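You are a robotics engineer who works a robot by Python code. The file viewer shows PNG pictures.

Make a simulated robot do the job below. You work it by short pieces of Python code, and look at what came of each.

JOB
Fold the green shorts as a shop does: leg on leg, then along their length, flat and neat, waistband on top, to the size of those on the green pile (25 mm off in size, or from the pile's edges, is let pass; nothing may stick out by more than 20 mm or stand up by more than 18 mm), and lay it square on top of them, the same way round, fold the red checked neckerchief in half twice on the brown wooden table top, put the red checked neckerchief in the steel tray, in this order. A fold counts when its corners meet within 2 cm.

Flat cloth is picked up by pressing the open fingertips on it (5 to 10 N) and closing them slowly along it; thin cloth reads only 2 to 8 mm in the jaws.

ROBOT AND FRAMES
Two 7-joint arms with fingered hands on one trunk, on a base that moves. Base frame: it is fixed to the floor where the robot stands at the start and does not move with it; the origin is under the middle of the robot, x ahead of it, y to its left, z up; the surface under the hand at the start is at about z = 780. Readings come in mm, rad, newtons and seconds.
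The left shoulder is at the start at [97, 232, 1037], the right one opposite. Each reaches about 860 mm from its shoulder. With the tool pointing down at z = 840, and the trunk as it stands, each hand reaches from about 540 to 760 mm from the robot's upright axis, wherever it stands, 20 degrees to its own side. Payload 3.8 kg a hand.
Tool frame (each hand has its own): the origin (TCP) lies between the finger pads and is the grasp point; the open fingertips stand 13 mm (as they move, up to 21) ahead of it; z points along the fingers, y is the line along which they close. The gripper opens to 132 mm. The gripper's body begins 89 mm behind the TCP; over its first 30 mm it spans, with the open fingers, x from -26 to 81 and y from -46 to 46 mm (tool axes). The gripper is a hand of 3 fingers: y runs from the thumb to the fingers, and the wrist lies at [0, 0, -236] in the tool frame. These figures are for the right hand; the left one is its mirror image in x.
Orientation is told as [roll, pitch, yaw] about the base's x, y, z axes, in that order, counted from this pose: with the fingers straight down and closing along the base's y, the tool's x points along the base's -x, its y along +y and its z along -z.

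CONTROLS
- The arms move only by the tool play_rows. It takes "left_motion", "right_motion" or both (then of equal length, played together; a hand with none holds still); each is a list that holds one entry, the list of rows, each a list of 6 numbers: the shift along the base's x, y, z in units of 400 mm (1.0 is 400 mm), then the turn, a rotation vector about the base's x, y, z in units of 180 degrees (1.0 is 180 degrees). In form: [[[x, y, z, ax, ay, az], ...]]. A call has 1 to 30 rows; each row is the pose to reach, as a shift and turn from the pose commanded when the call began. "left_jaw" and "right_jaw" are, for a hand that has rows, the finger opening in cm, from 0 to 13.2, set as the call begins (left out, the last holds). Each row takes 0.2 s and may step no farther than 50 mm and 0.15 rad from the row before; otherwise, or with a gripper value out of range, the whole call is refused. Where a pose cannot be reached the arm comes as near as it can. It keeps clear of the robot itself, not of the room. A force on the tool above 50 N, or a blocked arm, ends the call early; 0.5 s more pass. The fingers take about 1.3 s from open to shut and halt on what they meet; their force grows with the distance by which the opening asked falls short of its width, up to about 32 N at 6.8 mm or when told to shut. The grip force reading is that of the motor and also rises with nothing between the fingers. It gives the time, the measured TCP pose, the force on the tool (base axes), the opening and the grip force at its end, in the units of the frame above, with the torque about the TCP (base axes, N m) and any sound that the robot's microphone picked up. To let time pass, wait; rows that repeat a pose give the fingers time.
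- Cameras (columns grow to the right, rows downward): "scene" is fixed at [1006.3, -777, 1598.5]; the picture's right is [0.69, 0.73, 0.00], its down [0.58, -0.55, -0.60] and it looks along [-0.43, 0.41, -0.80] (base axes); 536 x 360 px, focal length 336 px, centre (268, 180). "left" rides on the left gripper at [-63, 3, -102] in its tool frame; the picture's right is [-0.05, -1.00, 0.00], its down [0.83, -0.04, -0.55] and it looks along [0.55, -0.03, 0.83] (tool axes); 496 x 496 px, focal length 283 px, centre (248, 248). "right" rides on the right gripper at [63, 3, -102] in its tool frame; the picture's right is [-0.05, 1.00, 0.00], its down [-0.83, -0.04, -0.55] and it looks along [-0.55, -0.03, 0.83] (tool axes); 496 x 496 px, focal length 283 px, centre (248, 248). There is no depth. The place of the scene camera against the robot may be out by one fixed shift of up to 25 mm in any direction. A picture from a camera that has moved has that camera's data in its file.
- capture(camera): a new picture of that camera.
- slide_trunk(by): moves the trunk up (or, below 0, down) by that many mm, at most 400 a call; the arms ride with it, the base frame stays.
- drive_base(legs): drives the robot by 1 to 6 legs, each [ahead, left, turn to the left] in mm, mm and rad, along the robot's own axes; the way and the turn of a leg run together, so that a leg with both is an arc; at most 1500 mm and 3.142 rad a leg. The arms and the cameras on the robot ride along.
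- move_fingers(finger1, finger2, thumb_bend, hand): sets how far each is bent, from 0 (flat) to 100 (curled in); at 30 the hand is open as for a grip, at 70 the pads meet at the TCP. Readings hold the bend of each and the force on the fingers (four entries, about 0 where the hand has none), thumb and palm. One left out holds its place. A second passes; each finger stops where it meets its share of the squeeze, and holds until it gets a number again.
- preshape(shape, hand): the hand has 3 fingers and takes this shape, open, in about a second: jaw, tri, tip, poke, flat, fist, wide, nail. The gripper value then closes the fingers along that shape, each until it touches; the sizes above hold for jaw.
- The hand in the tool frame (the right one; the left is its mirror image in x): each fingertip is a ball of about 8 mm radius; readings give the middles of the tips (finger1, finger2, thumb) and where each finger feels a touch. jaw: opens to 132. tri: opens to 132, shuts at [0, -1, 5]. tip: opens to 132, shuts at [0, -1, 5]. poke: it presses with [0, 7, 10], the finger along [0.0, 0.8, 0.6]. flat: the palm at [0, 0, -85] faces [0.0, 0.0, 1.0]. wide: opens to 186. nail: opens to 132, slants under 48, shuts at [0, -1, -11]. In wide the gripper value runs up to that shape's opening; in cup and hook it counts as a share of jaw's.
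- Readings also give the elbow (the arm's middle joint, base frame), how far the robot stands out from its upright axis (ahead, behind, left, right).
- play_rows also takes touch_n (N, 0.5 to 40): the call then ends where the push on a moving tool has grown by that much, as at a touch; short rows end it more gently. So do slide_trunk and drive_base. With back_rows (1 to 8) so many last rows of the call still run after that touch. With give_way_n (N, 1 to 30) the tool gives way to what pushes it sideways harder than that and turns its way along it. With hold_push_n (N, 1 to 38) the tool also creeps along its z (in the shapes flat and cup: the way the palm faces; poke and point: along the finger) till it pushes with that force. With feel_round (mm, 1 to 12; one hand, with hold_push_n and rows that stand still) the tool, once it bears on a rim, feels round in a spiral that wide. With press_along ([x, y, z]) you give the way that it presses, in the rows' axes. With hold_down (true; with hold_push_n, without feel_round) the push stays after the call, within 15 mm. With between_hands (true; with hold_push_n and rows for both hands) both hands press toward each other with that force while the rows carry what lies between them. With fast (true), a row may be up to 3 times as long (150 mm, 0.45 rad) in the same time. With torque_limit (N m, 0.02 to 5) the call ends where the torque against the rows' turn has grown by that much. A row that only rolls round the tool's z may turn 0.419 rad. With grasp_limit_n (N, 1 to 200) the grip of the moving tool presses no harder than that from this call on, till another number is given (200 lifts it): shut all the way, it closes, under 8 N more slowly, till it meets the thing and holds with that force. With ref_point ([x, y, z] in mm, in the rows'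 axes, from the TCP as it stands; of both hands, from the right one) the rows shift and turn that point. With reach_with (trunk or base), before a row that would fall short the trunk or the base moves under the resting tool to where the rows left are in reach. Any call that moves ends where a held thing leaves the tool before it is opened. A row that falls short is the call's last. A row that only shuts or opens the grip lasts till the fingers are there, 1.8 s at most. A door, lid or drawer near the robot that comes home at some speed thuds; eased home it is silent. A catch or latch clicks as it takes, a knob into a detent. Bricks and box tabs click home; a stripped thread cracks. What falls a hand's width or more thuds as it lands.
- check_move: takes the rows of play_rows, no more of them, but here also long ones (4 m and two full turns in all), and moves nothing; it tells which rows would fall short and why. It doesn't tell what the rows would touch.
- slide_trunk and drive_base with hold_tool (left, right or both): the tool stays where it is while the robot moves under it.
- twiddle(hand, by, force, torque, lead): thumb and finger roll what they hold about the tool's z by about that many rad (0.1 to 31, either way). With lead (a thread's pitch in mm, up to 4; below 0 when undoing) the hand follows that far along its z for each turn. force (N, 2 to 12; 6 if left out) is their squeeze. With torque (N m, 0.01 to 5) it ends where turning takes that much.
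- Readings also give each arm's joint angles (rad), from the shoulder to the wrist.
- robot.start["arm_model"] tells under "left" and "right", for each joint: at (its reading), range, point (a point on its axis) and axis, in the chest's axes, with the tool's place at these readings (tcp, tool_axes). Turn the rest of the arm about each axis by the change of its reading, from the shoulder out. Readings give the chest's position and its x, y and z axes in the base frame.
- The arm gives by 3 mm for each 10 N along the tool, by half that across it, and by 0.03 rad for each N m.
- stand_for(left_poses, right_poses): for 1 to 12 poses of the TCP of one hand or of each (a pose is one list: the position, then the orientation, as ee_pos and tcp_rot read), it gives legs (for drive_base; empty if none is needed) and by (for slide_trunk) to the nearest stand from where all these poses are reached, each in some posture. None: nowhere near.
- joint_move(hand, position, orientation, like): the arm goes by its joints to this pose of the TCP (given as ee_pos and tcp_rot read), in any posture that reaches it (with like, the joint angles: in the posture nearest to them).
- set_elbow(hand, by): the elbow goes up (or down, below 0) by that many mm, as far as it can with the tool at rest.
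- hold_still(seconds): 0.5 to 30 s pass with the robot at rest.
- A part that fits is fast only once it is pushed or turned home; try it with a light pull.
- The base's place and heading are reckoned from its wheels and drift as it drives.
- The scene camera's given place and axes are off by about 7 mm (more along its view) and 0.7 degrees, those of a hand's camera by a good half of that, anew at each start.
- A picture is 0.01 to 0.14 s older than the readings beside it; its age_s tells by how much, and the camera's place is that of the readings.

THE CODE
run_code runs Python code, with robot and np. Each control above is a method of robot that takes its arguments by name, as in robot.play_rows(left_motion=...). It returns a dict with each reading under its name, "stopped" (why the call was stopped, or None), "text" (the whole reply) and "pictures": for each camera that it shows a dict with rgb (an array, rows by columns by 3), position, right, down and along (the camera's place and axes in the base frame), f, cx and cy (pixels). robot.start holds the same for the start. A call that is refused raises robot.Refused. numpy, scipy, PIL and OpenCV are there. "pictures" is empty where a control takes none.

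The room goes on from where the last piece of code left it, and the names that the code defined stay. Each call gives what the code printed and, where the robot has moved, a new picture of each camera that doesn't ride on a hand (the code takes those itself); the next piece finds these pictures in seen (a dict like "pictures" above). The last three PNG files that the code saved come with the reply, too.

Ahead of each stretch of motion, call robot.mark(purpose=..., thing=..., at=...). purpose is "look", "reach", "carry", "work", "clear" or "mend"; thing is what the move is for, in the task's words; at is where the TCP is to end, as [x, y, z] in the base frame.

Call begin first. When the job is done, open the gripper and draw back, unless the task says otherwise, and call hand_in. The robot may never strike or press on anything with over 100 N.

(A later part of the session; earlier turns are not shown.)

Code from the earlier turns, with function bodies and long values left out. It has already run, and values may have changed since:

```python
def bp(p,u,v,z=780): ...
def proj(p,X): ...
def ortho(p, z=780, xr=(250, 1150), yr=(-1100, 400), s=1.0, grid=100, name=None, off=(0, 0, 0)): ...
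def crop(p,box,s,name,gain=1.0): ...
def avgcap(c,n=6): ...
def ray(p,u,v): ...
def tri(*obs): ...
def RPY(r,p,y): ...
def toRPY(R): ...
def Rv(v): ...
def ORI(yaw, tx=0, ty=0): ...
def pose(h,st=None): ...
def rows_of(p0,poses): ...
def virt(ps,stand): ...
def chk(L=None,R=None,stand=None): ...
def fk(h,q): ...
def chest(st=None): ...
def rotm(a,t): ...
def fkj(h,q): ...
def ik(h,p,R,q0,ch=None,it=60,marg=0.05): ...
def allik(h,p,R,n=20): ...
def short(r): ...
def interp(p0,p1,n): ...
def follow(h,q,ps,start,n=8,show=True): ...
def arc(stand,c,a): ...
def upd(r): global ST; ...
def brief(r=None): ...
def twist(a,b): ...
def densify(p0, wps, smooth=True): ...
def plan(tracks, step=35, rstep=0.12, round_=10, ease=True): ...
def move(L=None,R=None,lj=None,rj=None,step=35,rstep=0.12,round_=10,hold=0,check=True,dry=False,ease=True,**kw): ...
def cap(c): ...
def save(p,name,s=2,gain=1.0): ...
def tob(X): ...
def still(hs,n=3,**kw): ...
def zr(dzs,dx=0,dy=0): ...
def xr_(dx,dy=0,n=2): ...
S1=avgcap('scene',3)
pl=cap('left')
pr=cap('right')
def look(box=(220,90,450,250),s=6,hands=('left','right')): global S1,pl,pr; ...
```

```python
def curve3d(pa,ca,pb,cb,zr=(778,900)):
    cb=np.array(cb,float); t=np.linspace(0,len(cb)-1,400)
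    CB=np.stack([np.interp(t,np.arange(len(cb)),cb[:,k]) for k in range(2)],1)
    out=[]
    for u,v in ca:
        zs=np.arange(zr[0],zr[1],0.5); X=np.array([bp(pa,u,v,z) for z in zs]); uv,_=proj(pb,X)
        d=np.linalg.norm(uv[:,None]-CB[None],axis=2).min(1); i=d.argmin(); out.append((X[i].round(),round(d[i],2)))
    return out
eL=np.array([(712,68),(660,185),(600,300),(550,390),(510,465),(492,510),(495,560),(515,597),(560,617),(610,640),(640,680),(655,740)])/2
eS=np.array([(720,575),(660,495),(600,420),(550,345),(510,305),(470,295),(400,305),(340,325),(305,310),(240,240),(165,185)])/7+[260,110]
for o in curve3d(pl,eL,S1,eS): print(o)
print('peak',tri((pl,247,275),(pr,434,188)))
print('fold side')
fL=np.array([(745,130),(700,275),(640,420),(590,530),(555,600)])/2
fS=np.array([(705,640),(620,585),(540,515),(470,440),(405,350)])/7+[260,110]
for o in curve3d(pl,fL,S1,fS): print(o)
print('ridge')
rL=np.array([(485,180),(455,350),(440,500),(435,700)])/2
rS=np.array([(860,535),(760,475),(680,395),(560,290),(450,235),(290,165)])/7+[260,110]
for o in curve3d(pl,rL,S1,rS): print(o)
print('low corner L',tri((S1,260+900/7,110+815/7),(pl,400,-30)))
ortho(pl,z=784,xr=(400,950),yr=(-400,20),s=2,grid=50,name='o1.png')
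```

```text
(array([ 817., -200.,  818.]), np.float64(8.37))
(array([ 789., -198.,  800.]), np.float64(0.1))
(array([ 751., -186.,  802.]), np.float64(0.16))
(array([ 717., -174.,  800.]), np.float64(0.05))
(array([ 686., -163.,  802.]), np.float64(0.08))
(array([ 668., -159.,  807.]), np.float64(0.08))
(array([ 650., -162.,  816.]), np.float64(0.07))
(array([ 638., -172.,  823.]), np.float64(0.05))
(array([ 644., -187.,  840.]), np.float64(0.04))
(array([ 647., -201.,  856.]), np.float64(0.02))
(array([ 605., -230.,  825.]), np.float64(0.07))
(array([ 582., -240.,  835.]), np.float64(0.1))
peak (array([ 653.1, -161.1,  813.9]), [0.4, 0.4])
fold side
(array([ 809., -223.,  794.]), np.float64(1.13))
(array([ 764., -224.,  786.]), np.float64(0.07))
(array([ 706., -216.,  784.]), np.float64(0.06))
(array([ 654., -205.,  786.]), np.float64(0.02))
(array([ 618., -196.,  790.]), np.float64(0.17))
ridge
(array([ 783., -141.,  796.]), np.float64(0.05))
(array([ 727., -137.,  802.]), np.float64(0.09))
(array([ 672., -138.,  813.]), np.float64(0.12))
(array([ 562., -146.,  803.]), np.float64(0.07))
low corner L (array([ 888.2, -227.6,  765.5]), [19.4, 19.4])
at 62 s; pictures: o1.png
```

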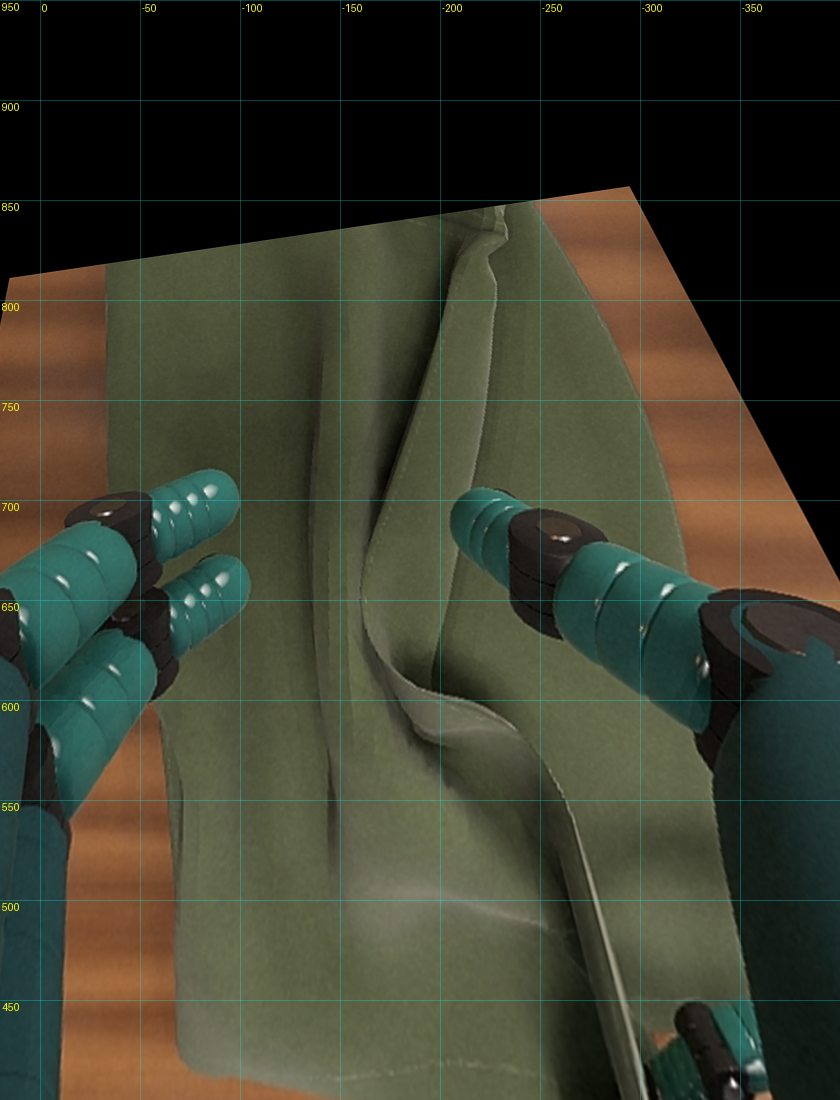

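```python
robot.mark(purpose='mend',thing='green shorts',at=[726,-197,803])
r=move(L=[([727,-194,840],ORI(-14)),([727,-196,803],ORI(-14))],step=20)
look(box=(300,120,430,240),s=8,hands=('left',))
```

```text
stopped: None | t 63.9 []
left [726.8, -195.7, 803.3] [ -0.1   0.  -14. ] F [0.8, -0.8, 1.4] open 49.9 gf 0.1 ff [0.0, 0.0, 0.0, 0.1, 0.0, 0.1] q [ 2.05  1.27 -1.56  1.38 -1.36  1.42 -0.57]
right [491.6, -274.5, 850.1] [ 34.3  85.5 -58.3] F [-2.0, -1.0, 0.0] open 9.2 gf 31.9 ff [0.0, 0.0, 0.0, 0.0, 0.1, 0.0] q [ 1.5   0.37 -0.59  0.99  2.26 -1.6   0.05]
base [58.3, -38.8, -0.709] chest [97.4, -74.4, 1025.3]
at 64 s; pictures: scene, c1.png, l.png
```

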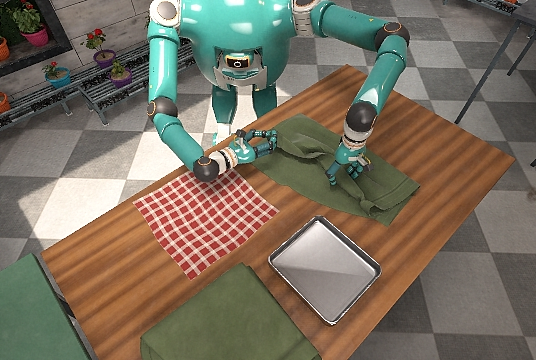

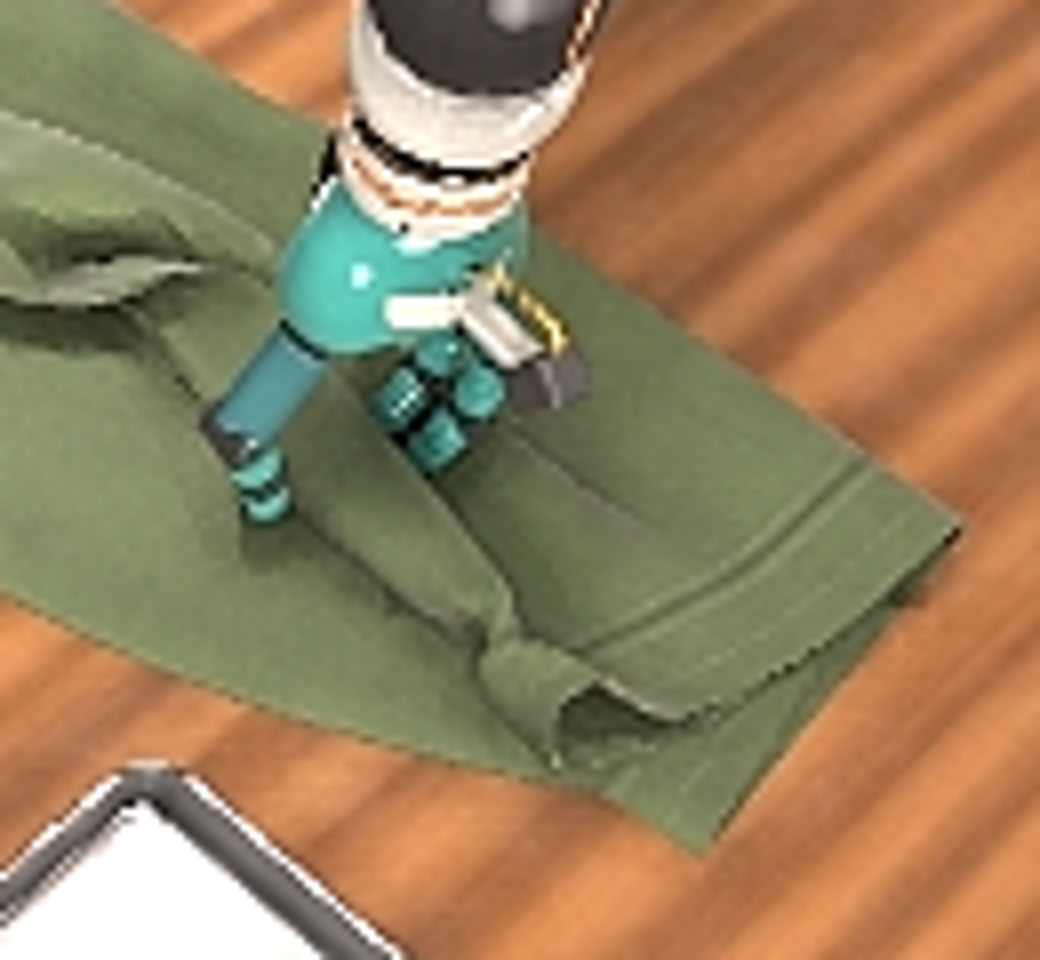

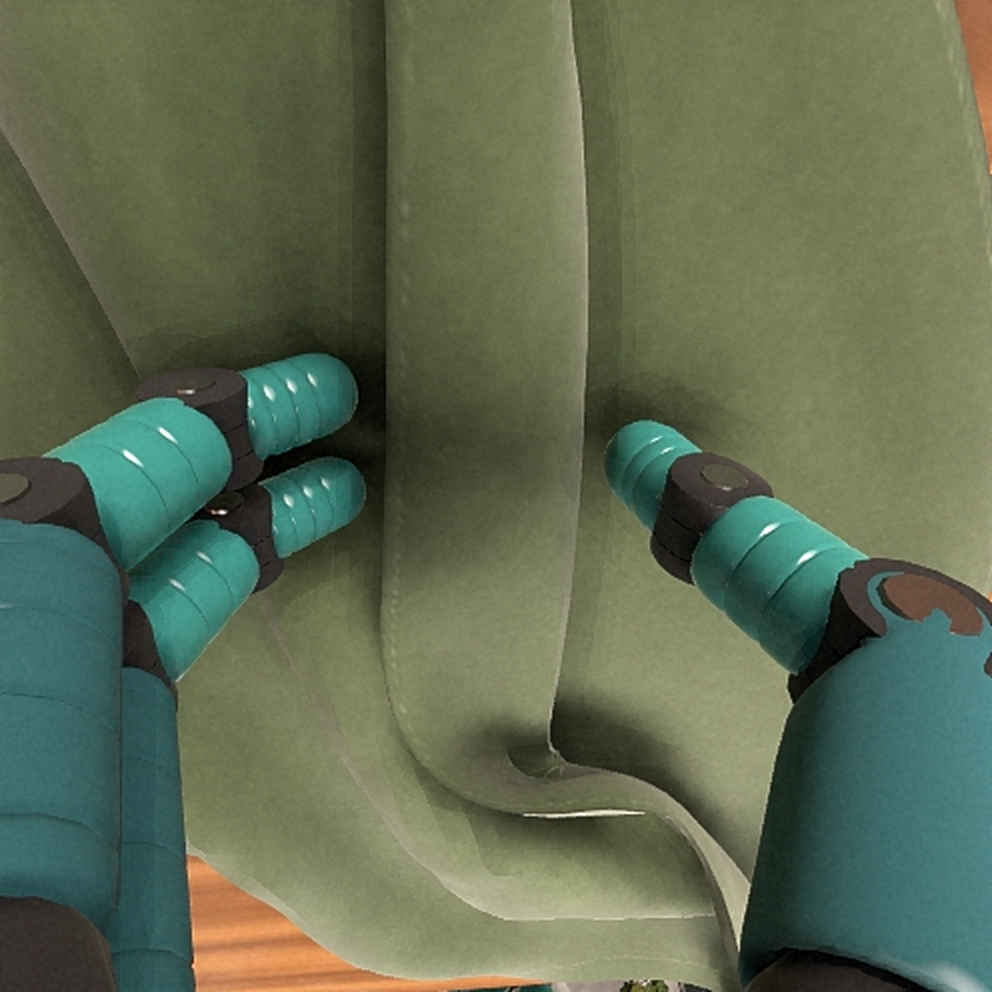

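```python
r=move(L=[([726,-199,801],ORI(-14)),([722,-217,801],ORI(-14)),([720,-225,806],ORI(-14))],step=7,round_=4)
look(box=(300,120,430,240),s=8,hands=('left',))
```

```text
stopped: None | t 65.5 []
left [720.6, -225.3, 806.2] [ -0.2   0.  -14. ] F [0.9, -0.5, 1.0] open 50.2 gf 0.1 ff [0.1, 0.0, 0.1, 0.0, 0.1, 0.0] q [ 2.07  1.19 -1.54  1.32 -1.37  1.44 -0.55]
right [491.6, -274.5, 850.0] [ 34.2  85.5 -58.4] F [-2.0, -1.0, 0.0] open 9.2 gf 32.1 ff [0.0, 0.1, 0.0, 0.0, 0.1, 0.0] q [ 1.5   0.37 -0.59  0.99  2.26 -1.6   0.05]
base [58.3, -38.8, -0.709] chest [97.4, -74.4, 1025.3]
at 65 s; pictures: scene, c1.png, l.png
```

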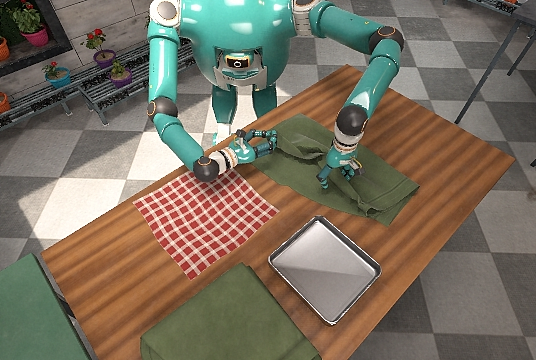

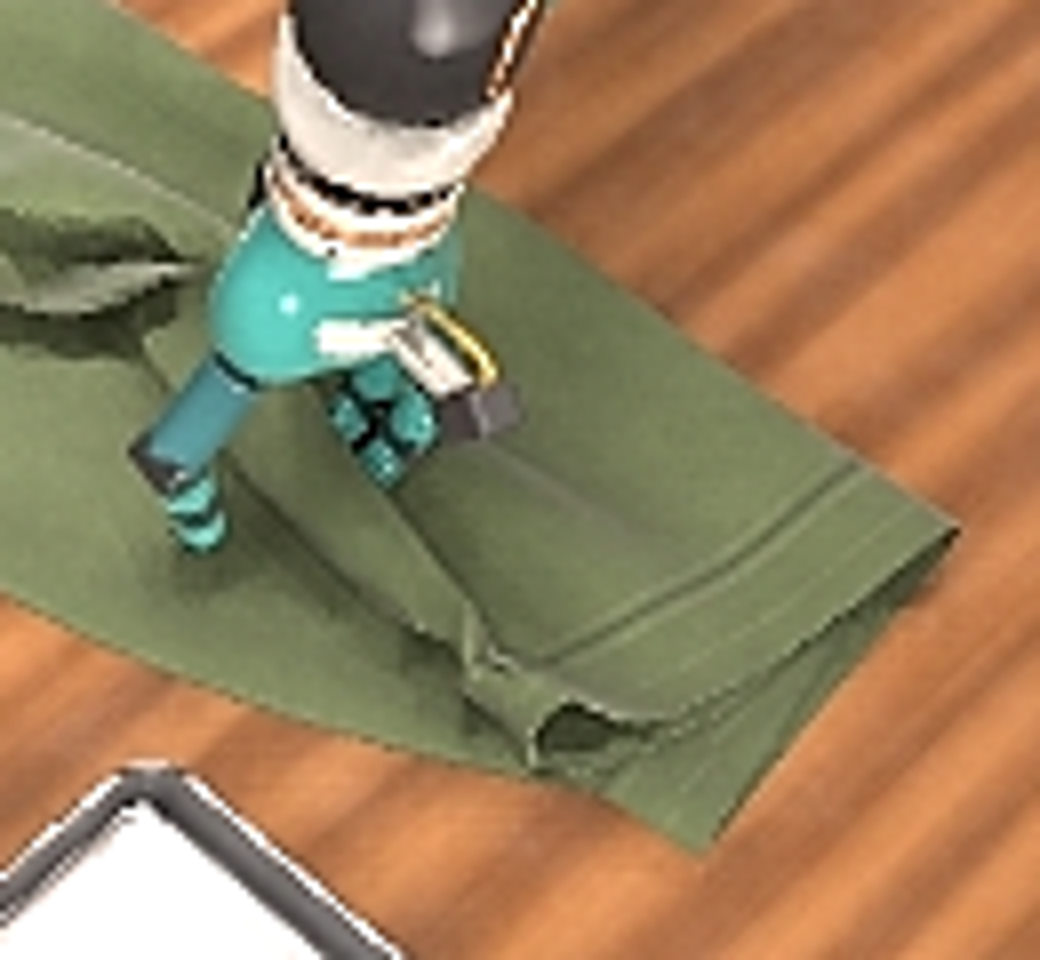

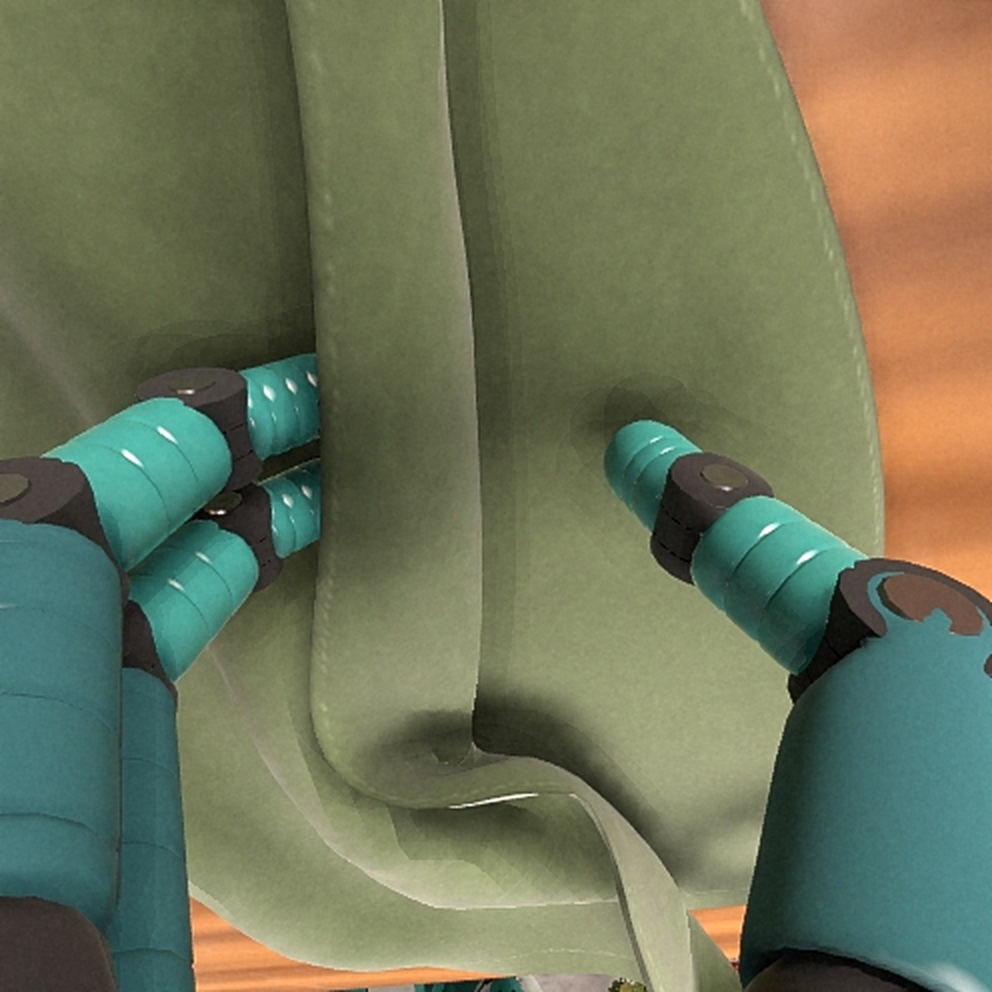

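```python
r=move(L=[([721,-222,809],ORI(-14))],lj=2.4,hold=1)
a=cap('left')
r=move(L=[([722,-219,811],ORI(-14))],lj=0,hold=2)
look(box=(300,120,430,240),s=8,hands=('left',)); save(a,'m.png',2,1.5)
```

```text
stopped: None | t 66.3 []
left [720.6, -221.5, 808.7] [  0.3  -0.2 -14. ] F [0.9, -0.8, 0.7] open 27.9 gf 4.0 ff [0.0, 0.0, 0.1, 0.0, 0.0, 0.0] q [ 2.07  1.2  -1.55  1.33 -1.37  1.44 -0.54]
right [491.6, -274.5, 850.0] [ 34.2  85.5 -58.4] F [-1.8, -1.0, -0.1] open 9.2 gf 31.9 ff [0.0, 0.1, 0.1, 0.0, 0.1, 0.2] q [ 1.5   0.37 -0.59  0.99  2.26 -1.6   0.05]
base [58.3, -38.8, -0.709] chest [97.4, -74.4, 1025.3]
stopped: None | t 67.6 []
left [722.4, -219.3, 810.7] [ -0.2   0.  -14. ] F [0.6, -0.7, 0.8] open 0.0 gf 0.0 ff [0.0, 0.1, 0.0, 0.0, 0.0, 0.0] q [ 2.07  1.21 -1.54  1.33 -1.36  1.44 -0.55]
right [491.6, -274.5, 850.0] [ 34.2  85.5 -58.4] F [-1.9, -0.9, 0.0] open 9.2 gf 31.9 ff [0.0, 0.0, 0.0, 0.0, 0.1, 0.1] q [ 1.5   0.37 -0.59  0.99  2.26 -1.6   0.05]
base [58.3, -38.8, -0.709] chest [97.4, -74.3, 1025.3]
at 68 s; pictures: scene, c1.png, l.png, m.png
```

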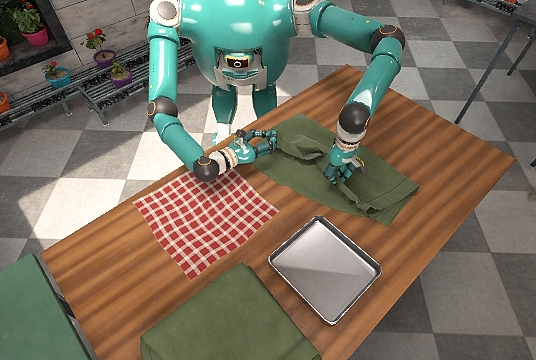

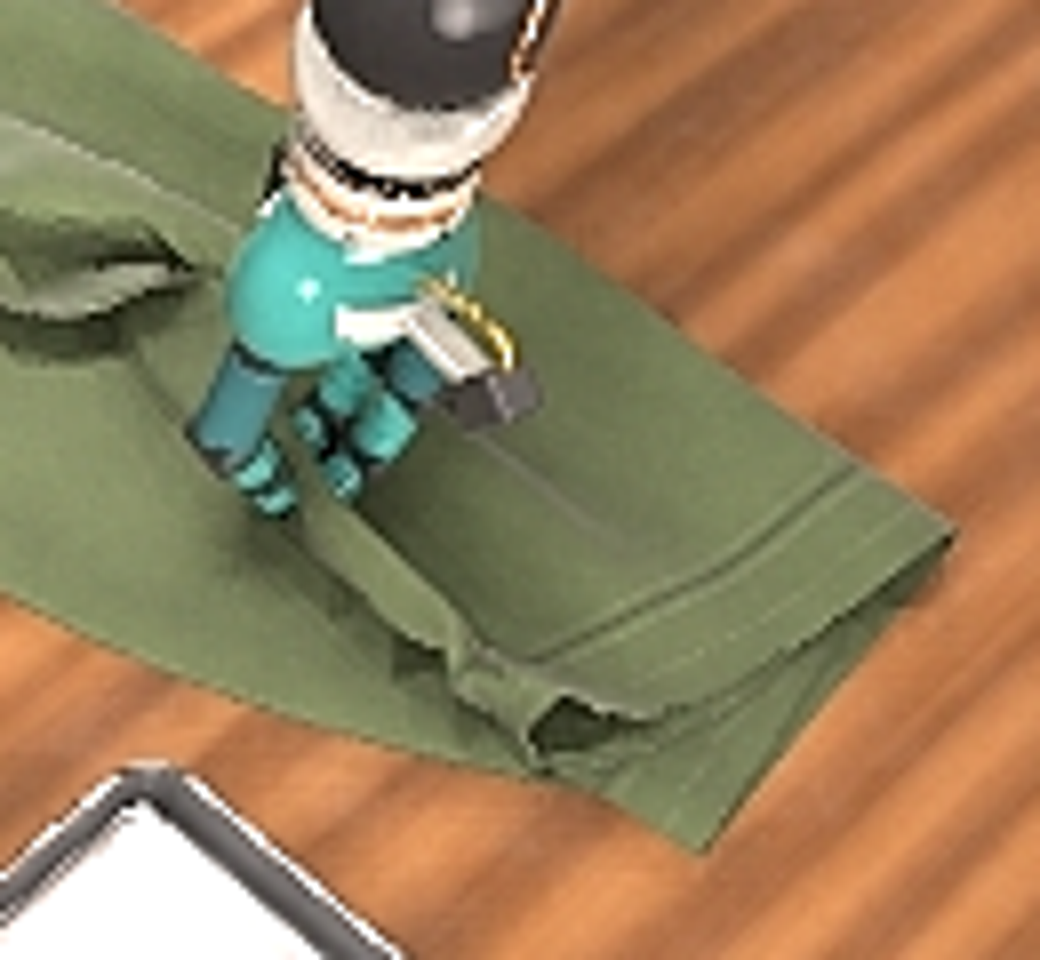

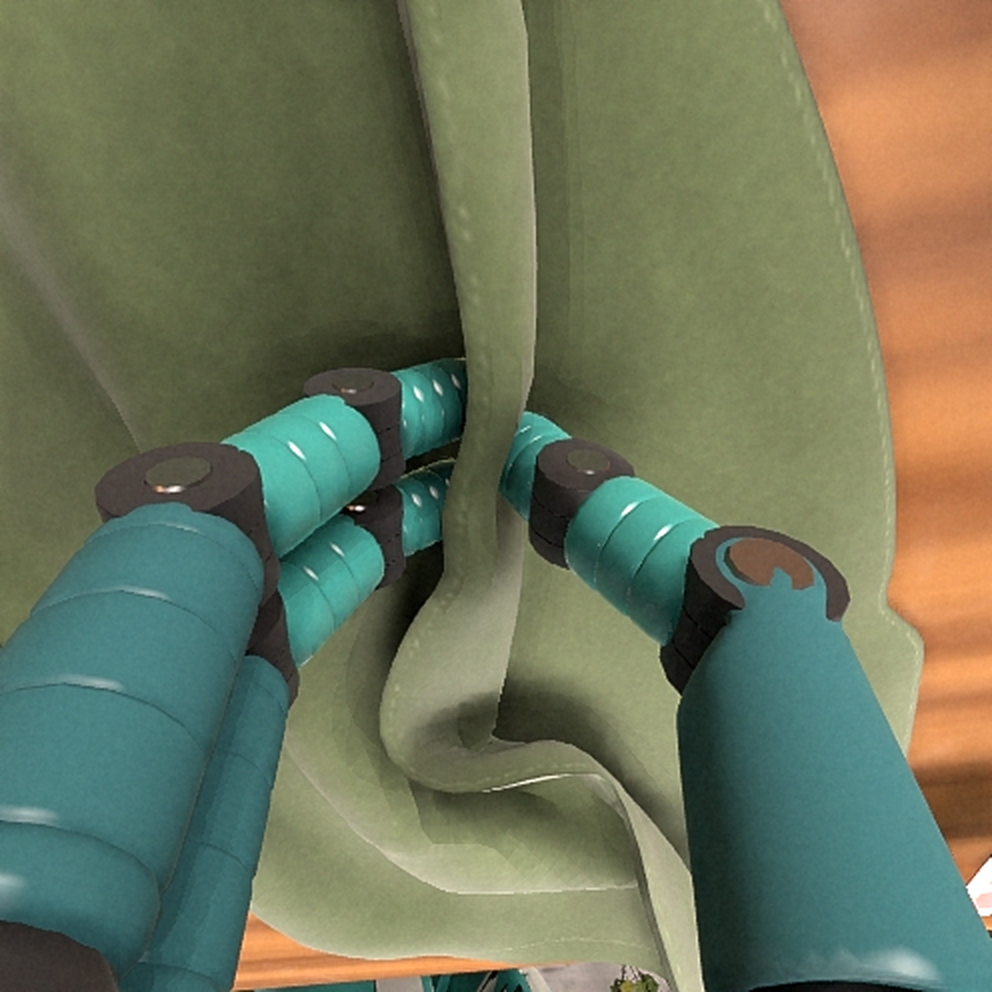

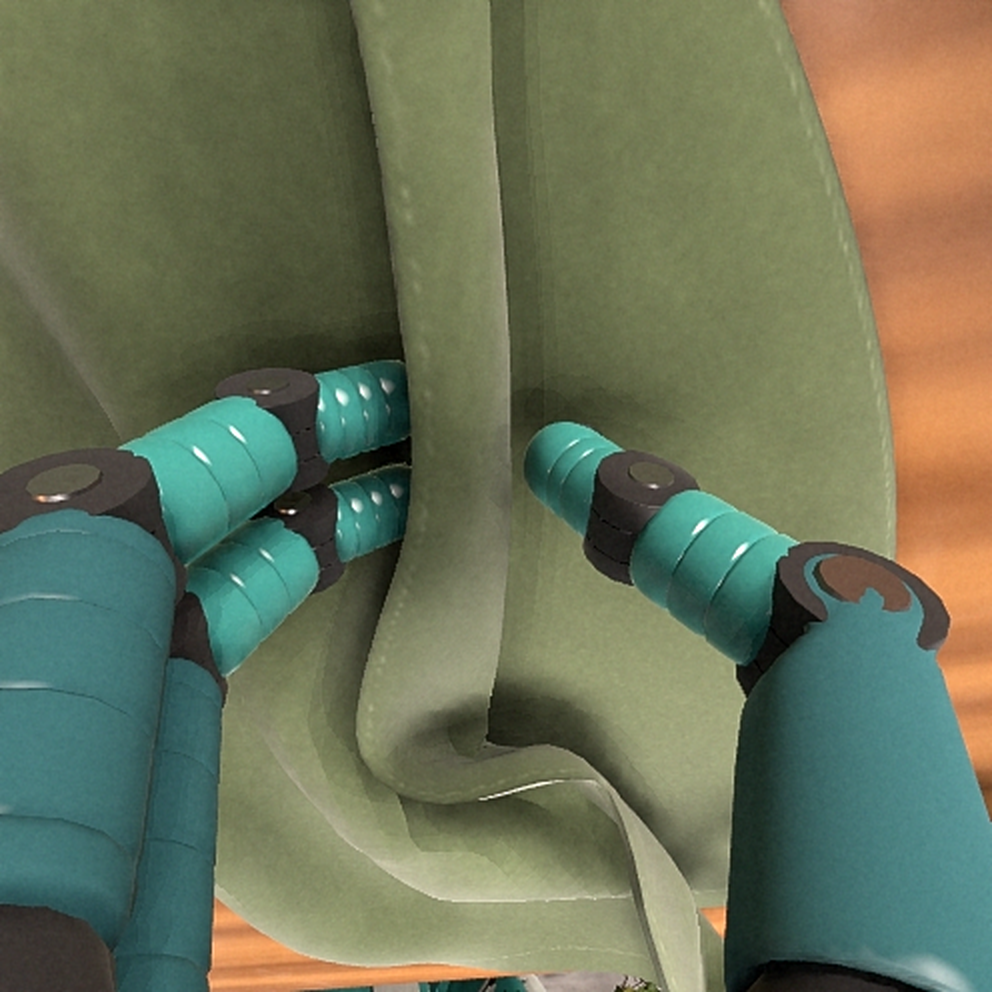

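```python
r=move(L=[([728,-240,845],ORI(-8,8,-8))],step=12)
look(box=(280,110,430,240),s=8,hands=('left',))
```

```text
stopped: None | t 69.2 []
left [728.3, -239.2, 845.2] [ 9.2 -6.6 -8.6] F [0.6, -1.0, 0.8] open 0.0 gf 32.1 ff [0.0, 0.0, 0.1, 0.0, 0.0, 0.1] q [ 2.18  1.08 -1.6   1.25 -1.48  1.58 -0.38]
right [491.7, -274.5, 850.0] [ 34.1  85.5 -58.5] F [-1.9, -0.9, 0.0] open 9.2 gf 31.9 ff [0.0, 0.1, 0.1, 0.0, 0.0, 0.0] q [ 1.5   0.37 -0.59  0.99  2.26 -1.6   0.05]
base [58.3, -38.8, -0.709] chest [97.5, -74.4, 1025.3]
at 69 s; pictures: scene, c1.png, l.png
```

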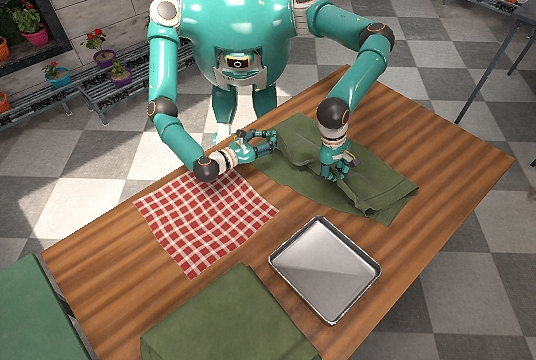

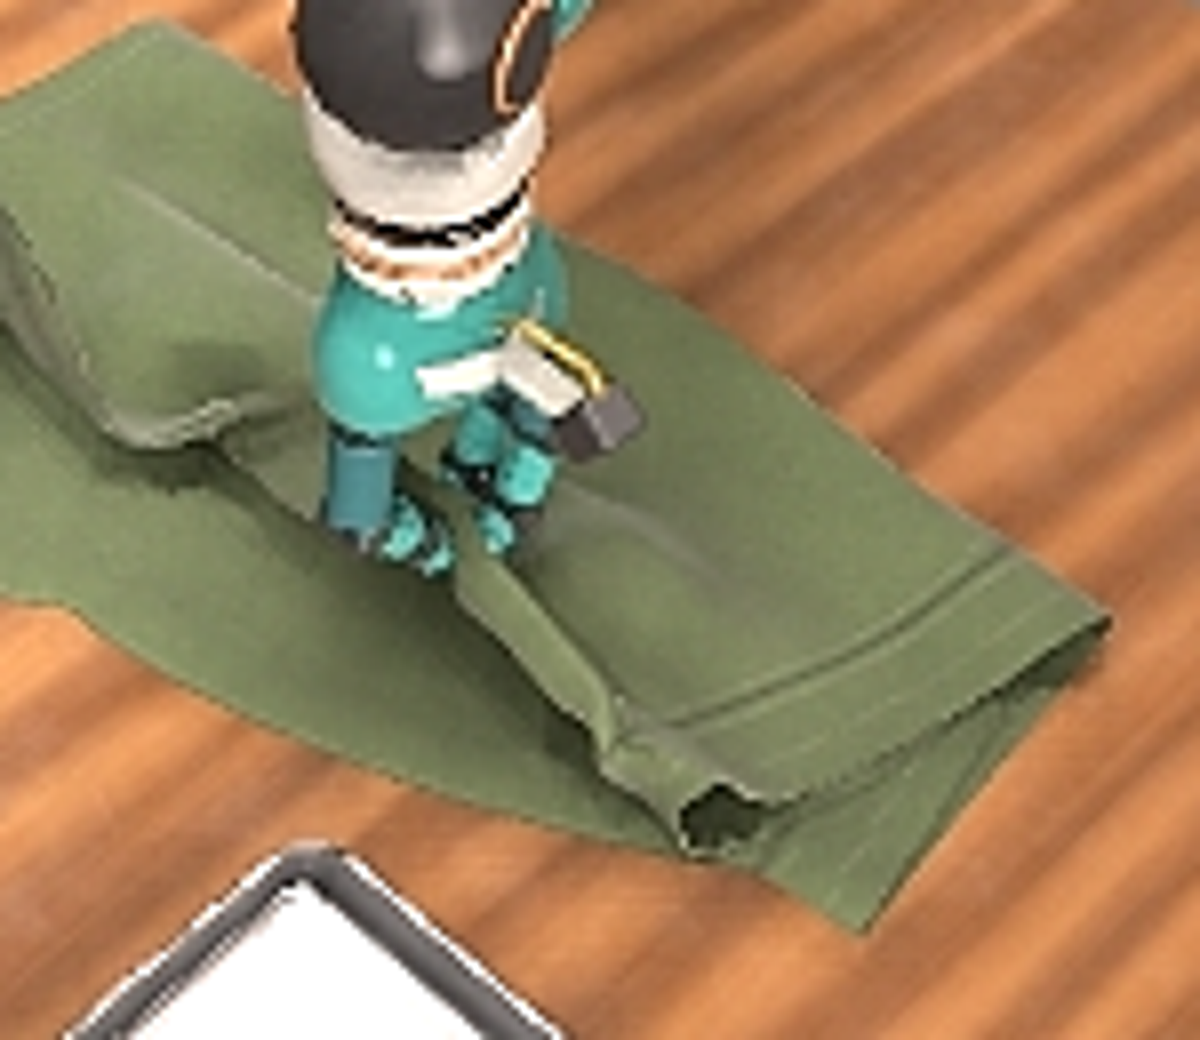

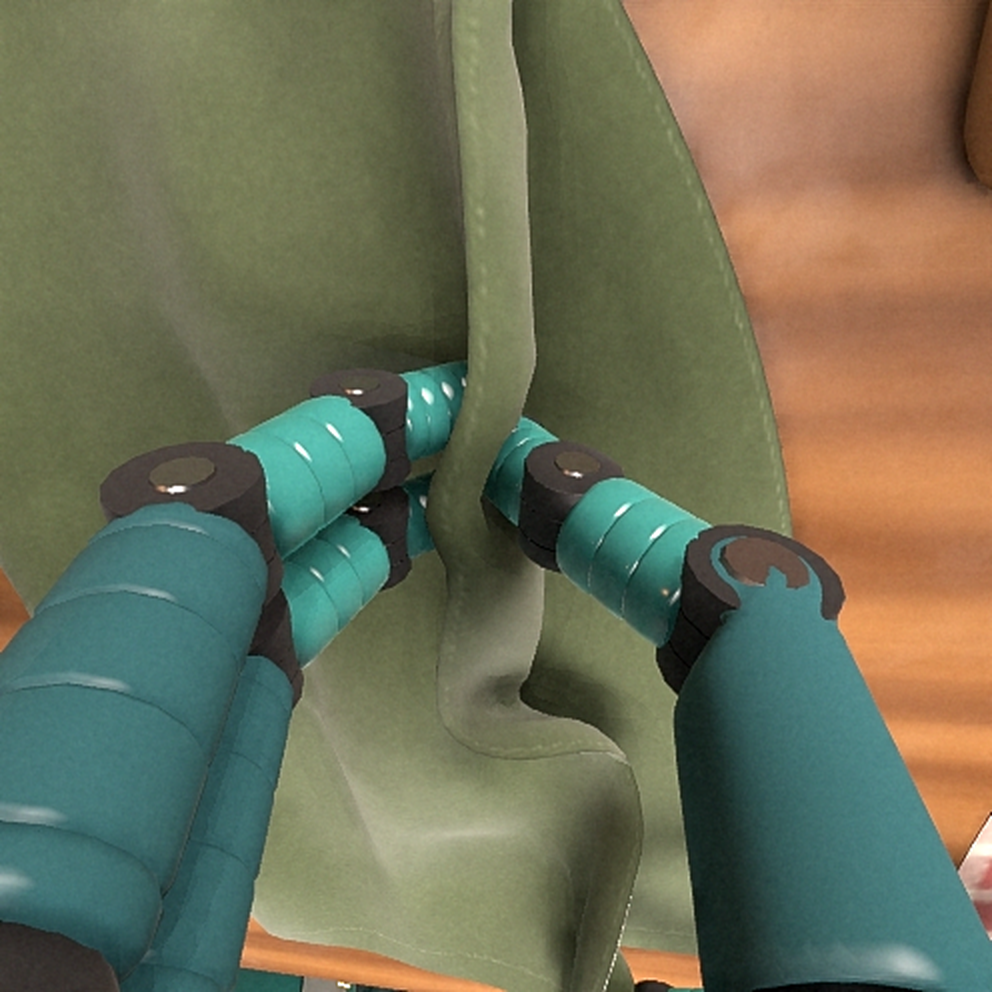

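```python
robot.mark(purpose='work',thing='green shorts',at=[772,-262,822])
r=move(L=[([762,-222,900],ORI(0,18,-20)),([776,-240,865],ORI(6,28,-28)),([774,-258,826],ORI(10,32,-29))],
       R=[([497,-258,880],ORI(-90,94,-4)),([494,-278,858],ORI(-90,92,-4)),([492,-296,832],ORI(-90,84,-4))],step=14,rstep=0.08)
look(box=(220,90,450,240))
```

```text
stopped: None | t 72.1 []
left [773.4, -258.6, 826.2] [ 30.1 -32.8   0.7] F [-1.0, -2.4, 1.2] open 0.0 gf 32.2 ff [0.1, 0.0, 0.0, 0.0, 0.1, 0.0] q [ 2.17  0.68 -1.8   0.85 -1.81  1.73 -0.09]
right [492.2, -296.0, 832.5] [ 23.4  83.5 -68.9] F [-1.2, -0.6, 0.1] open 9.2 gf 31.8 ff [0.0, 0.1, 0.1, 0.1, 0.0, 0.0] q [ 1.52  0.37 -0.59  0.88  2.22 -1.66 -0.01]
base [58.3, -38.8, -0.709] chest [97.4, -74.4, 1025.3]
at 72 s; pictures: scene, c1.png, l.png, r.png
```

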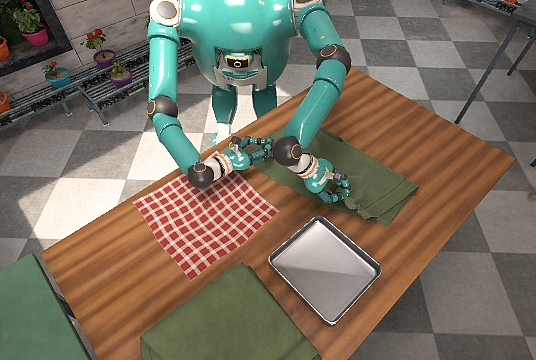

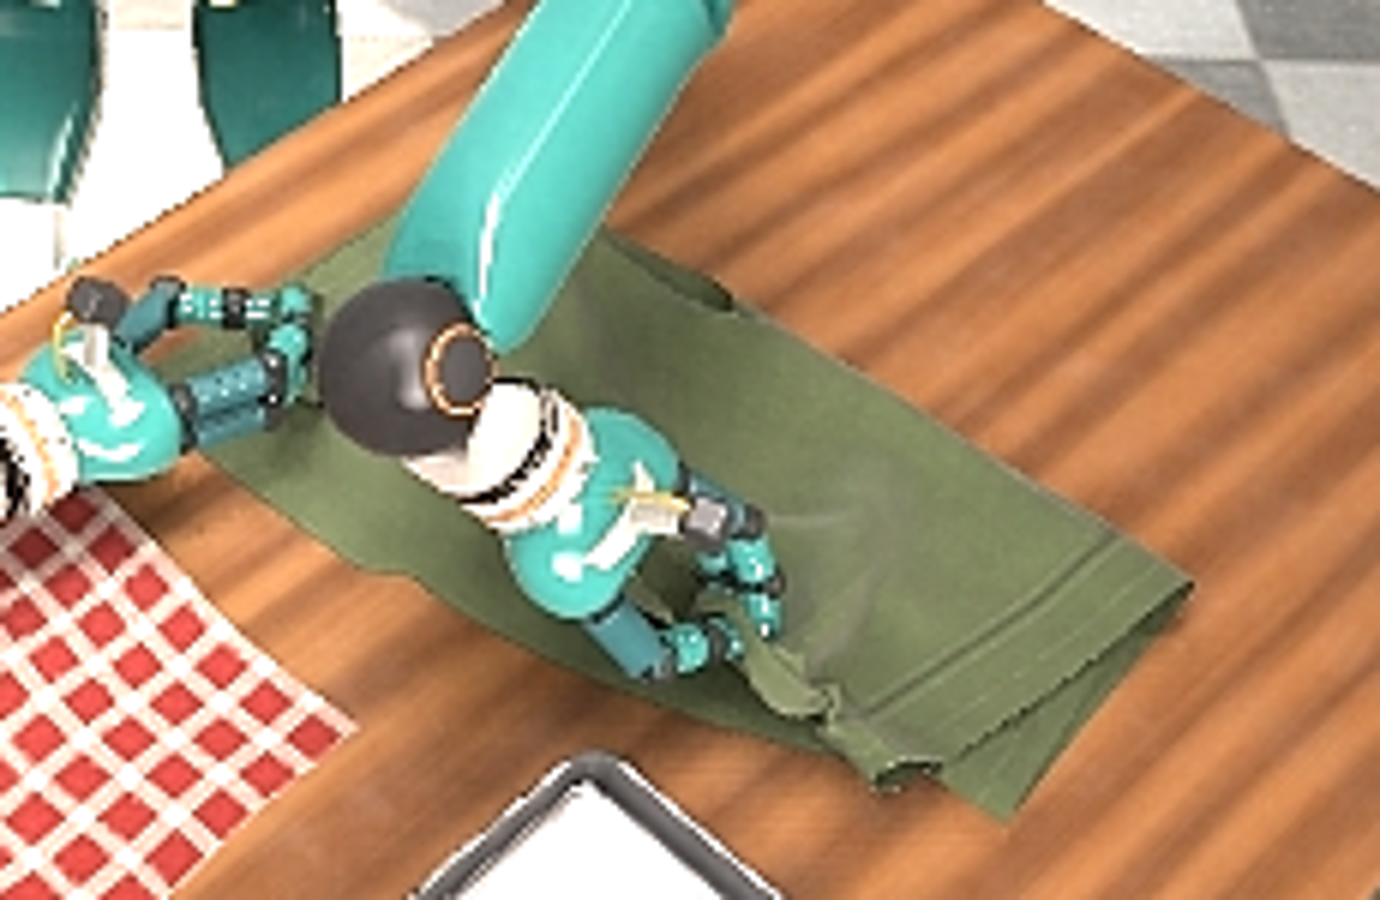

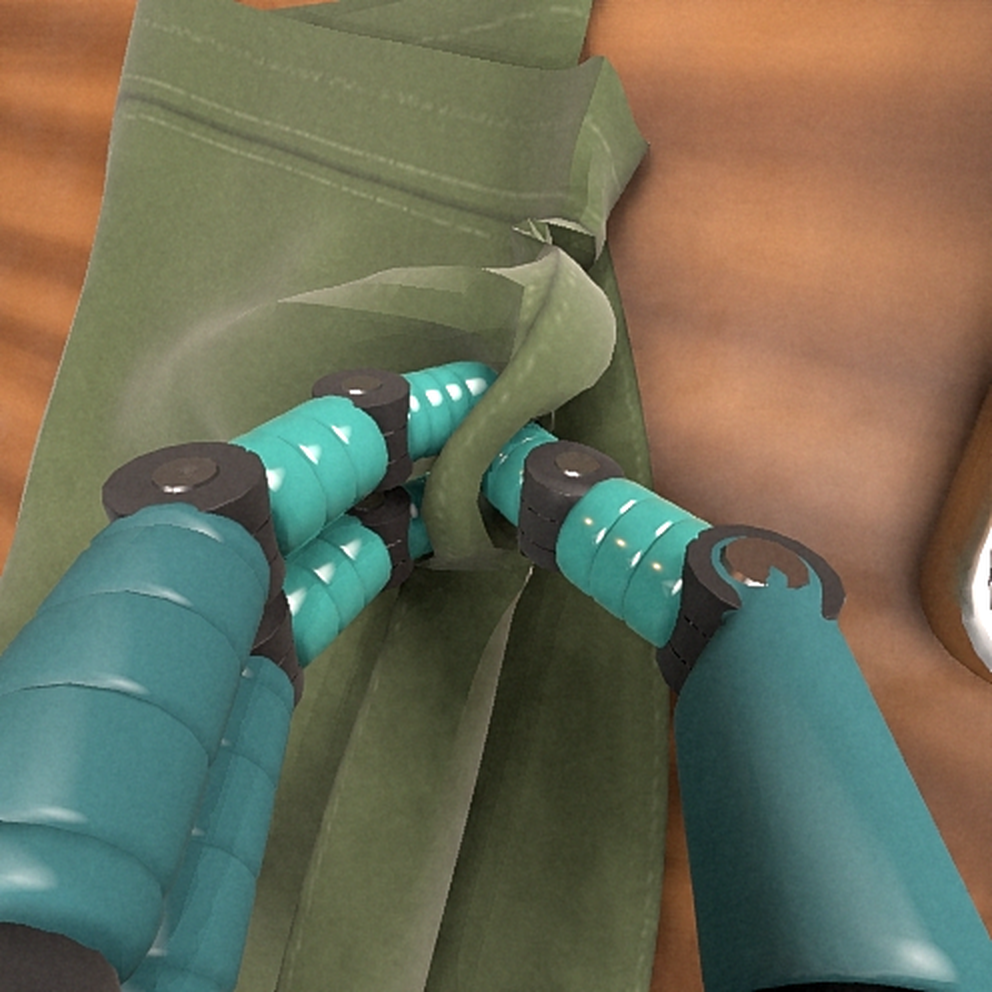

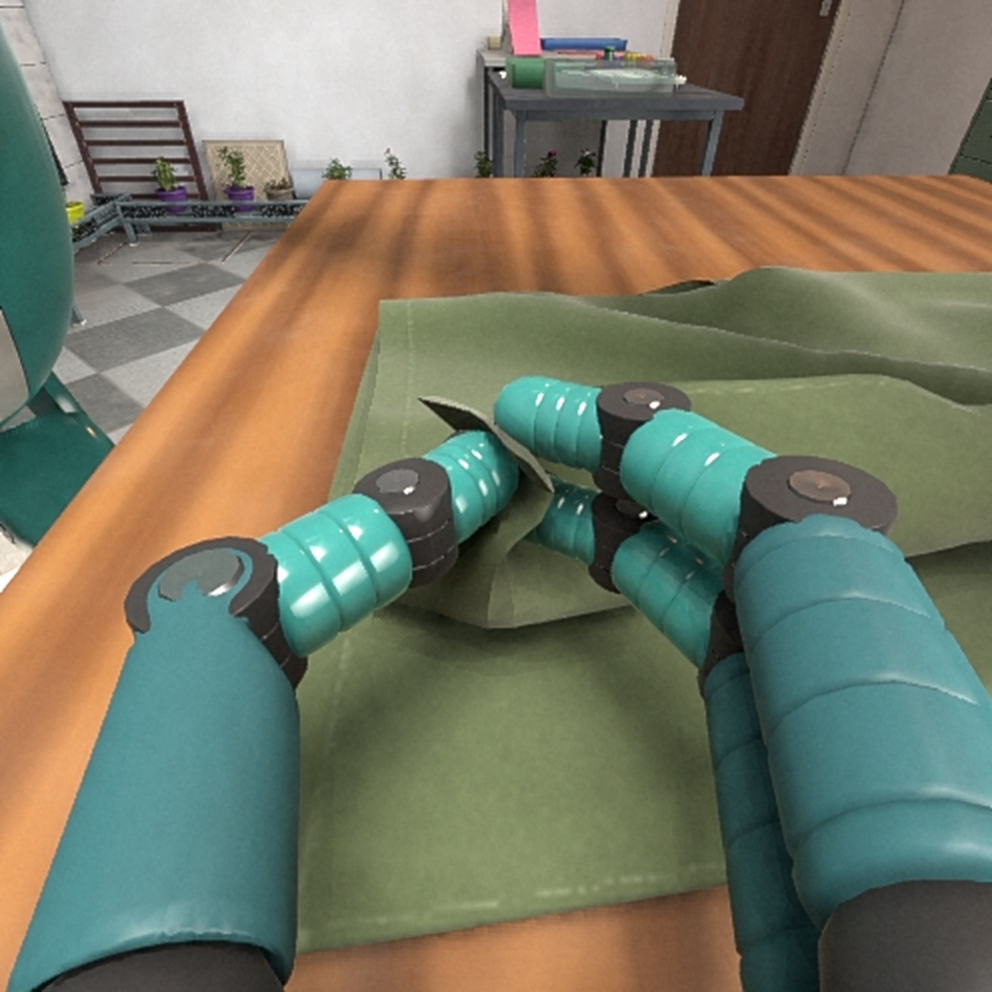

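```python
robot.mark(purpose='work',thing='green shorts',at=[740,-325,812])
r=move(L=[([772,-266,822],ORI(10,24,-26))],lj=3.0,hold=1)
r=move(L=[([758,-285,810],ORI(10,8,-16)),([735,-322,806],ORI(10,0,-12)),([722,-335,850],ORI(10,0,-14)),([730,-240,925],ORI(5,0,-14))],step=22,rstep=0.1,round_=6)
look(box=(220,90,450,240))
```

```text
stopped: None | t 73.2 []
left [771.9, -266.7, 822.0] [ 20.9 -29.1   4.5] F [0.5, -2.2, 1.6] open 33.2 gf 0.0 ff [0.0, 0.1, 0.1, 0.0, 0.0, 0.0] q [ 2.17  0.77 -1.74  0.95 -1.77  1.66 -0.06]
right [492.2, -296.2, 832.1] [ 23.4  83.5 -68.9] F [-1.8, -0.9, 0.1] open 9.2 gf 32.2 ff [0.0, 0.1, 0.0, 0.0, 0.0, 0.0] q [ 1.52  0.37 -0.59  0.88  2.22 -1.67 -0.01]
base [58.3, -38.8, -0.709] chest [97.4, -74.4, 1025.3]
stopped: None | t 76.5 []
left [730.1, -239.5, 924.7] [ -1.4 -14.    5.6] F [1.1, -1.6, 1.6] open 32.3 gf 0.1 ff [0.0, 0.0, 0.0, 0.0, 0.0, 0.1] q [ 2.27  1.21 -1.51  1.41 -1.53  1.59 -0.09]
right [492.3, -296.3, 832.0] [ 23.4  83.5 -68.9] F [-1.7, -0.9, 0.2] open 9.2 gf 31.6 ff [0.0, 0.0, 0.0, 0.0, 0.0, 0.0] q [ 1.52  0.37 -0.59  0.88  2.22 -1.67 -0.01]
base [58.3, -38.8, -0.709] chest [97.4, -74.6, 1026.1]
at 76 s; pictures: scene, c1.png, l.png, r.png
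```

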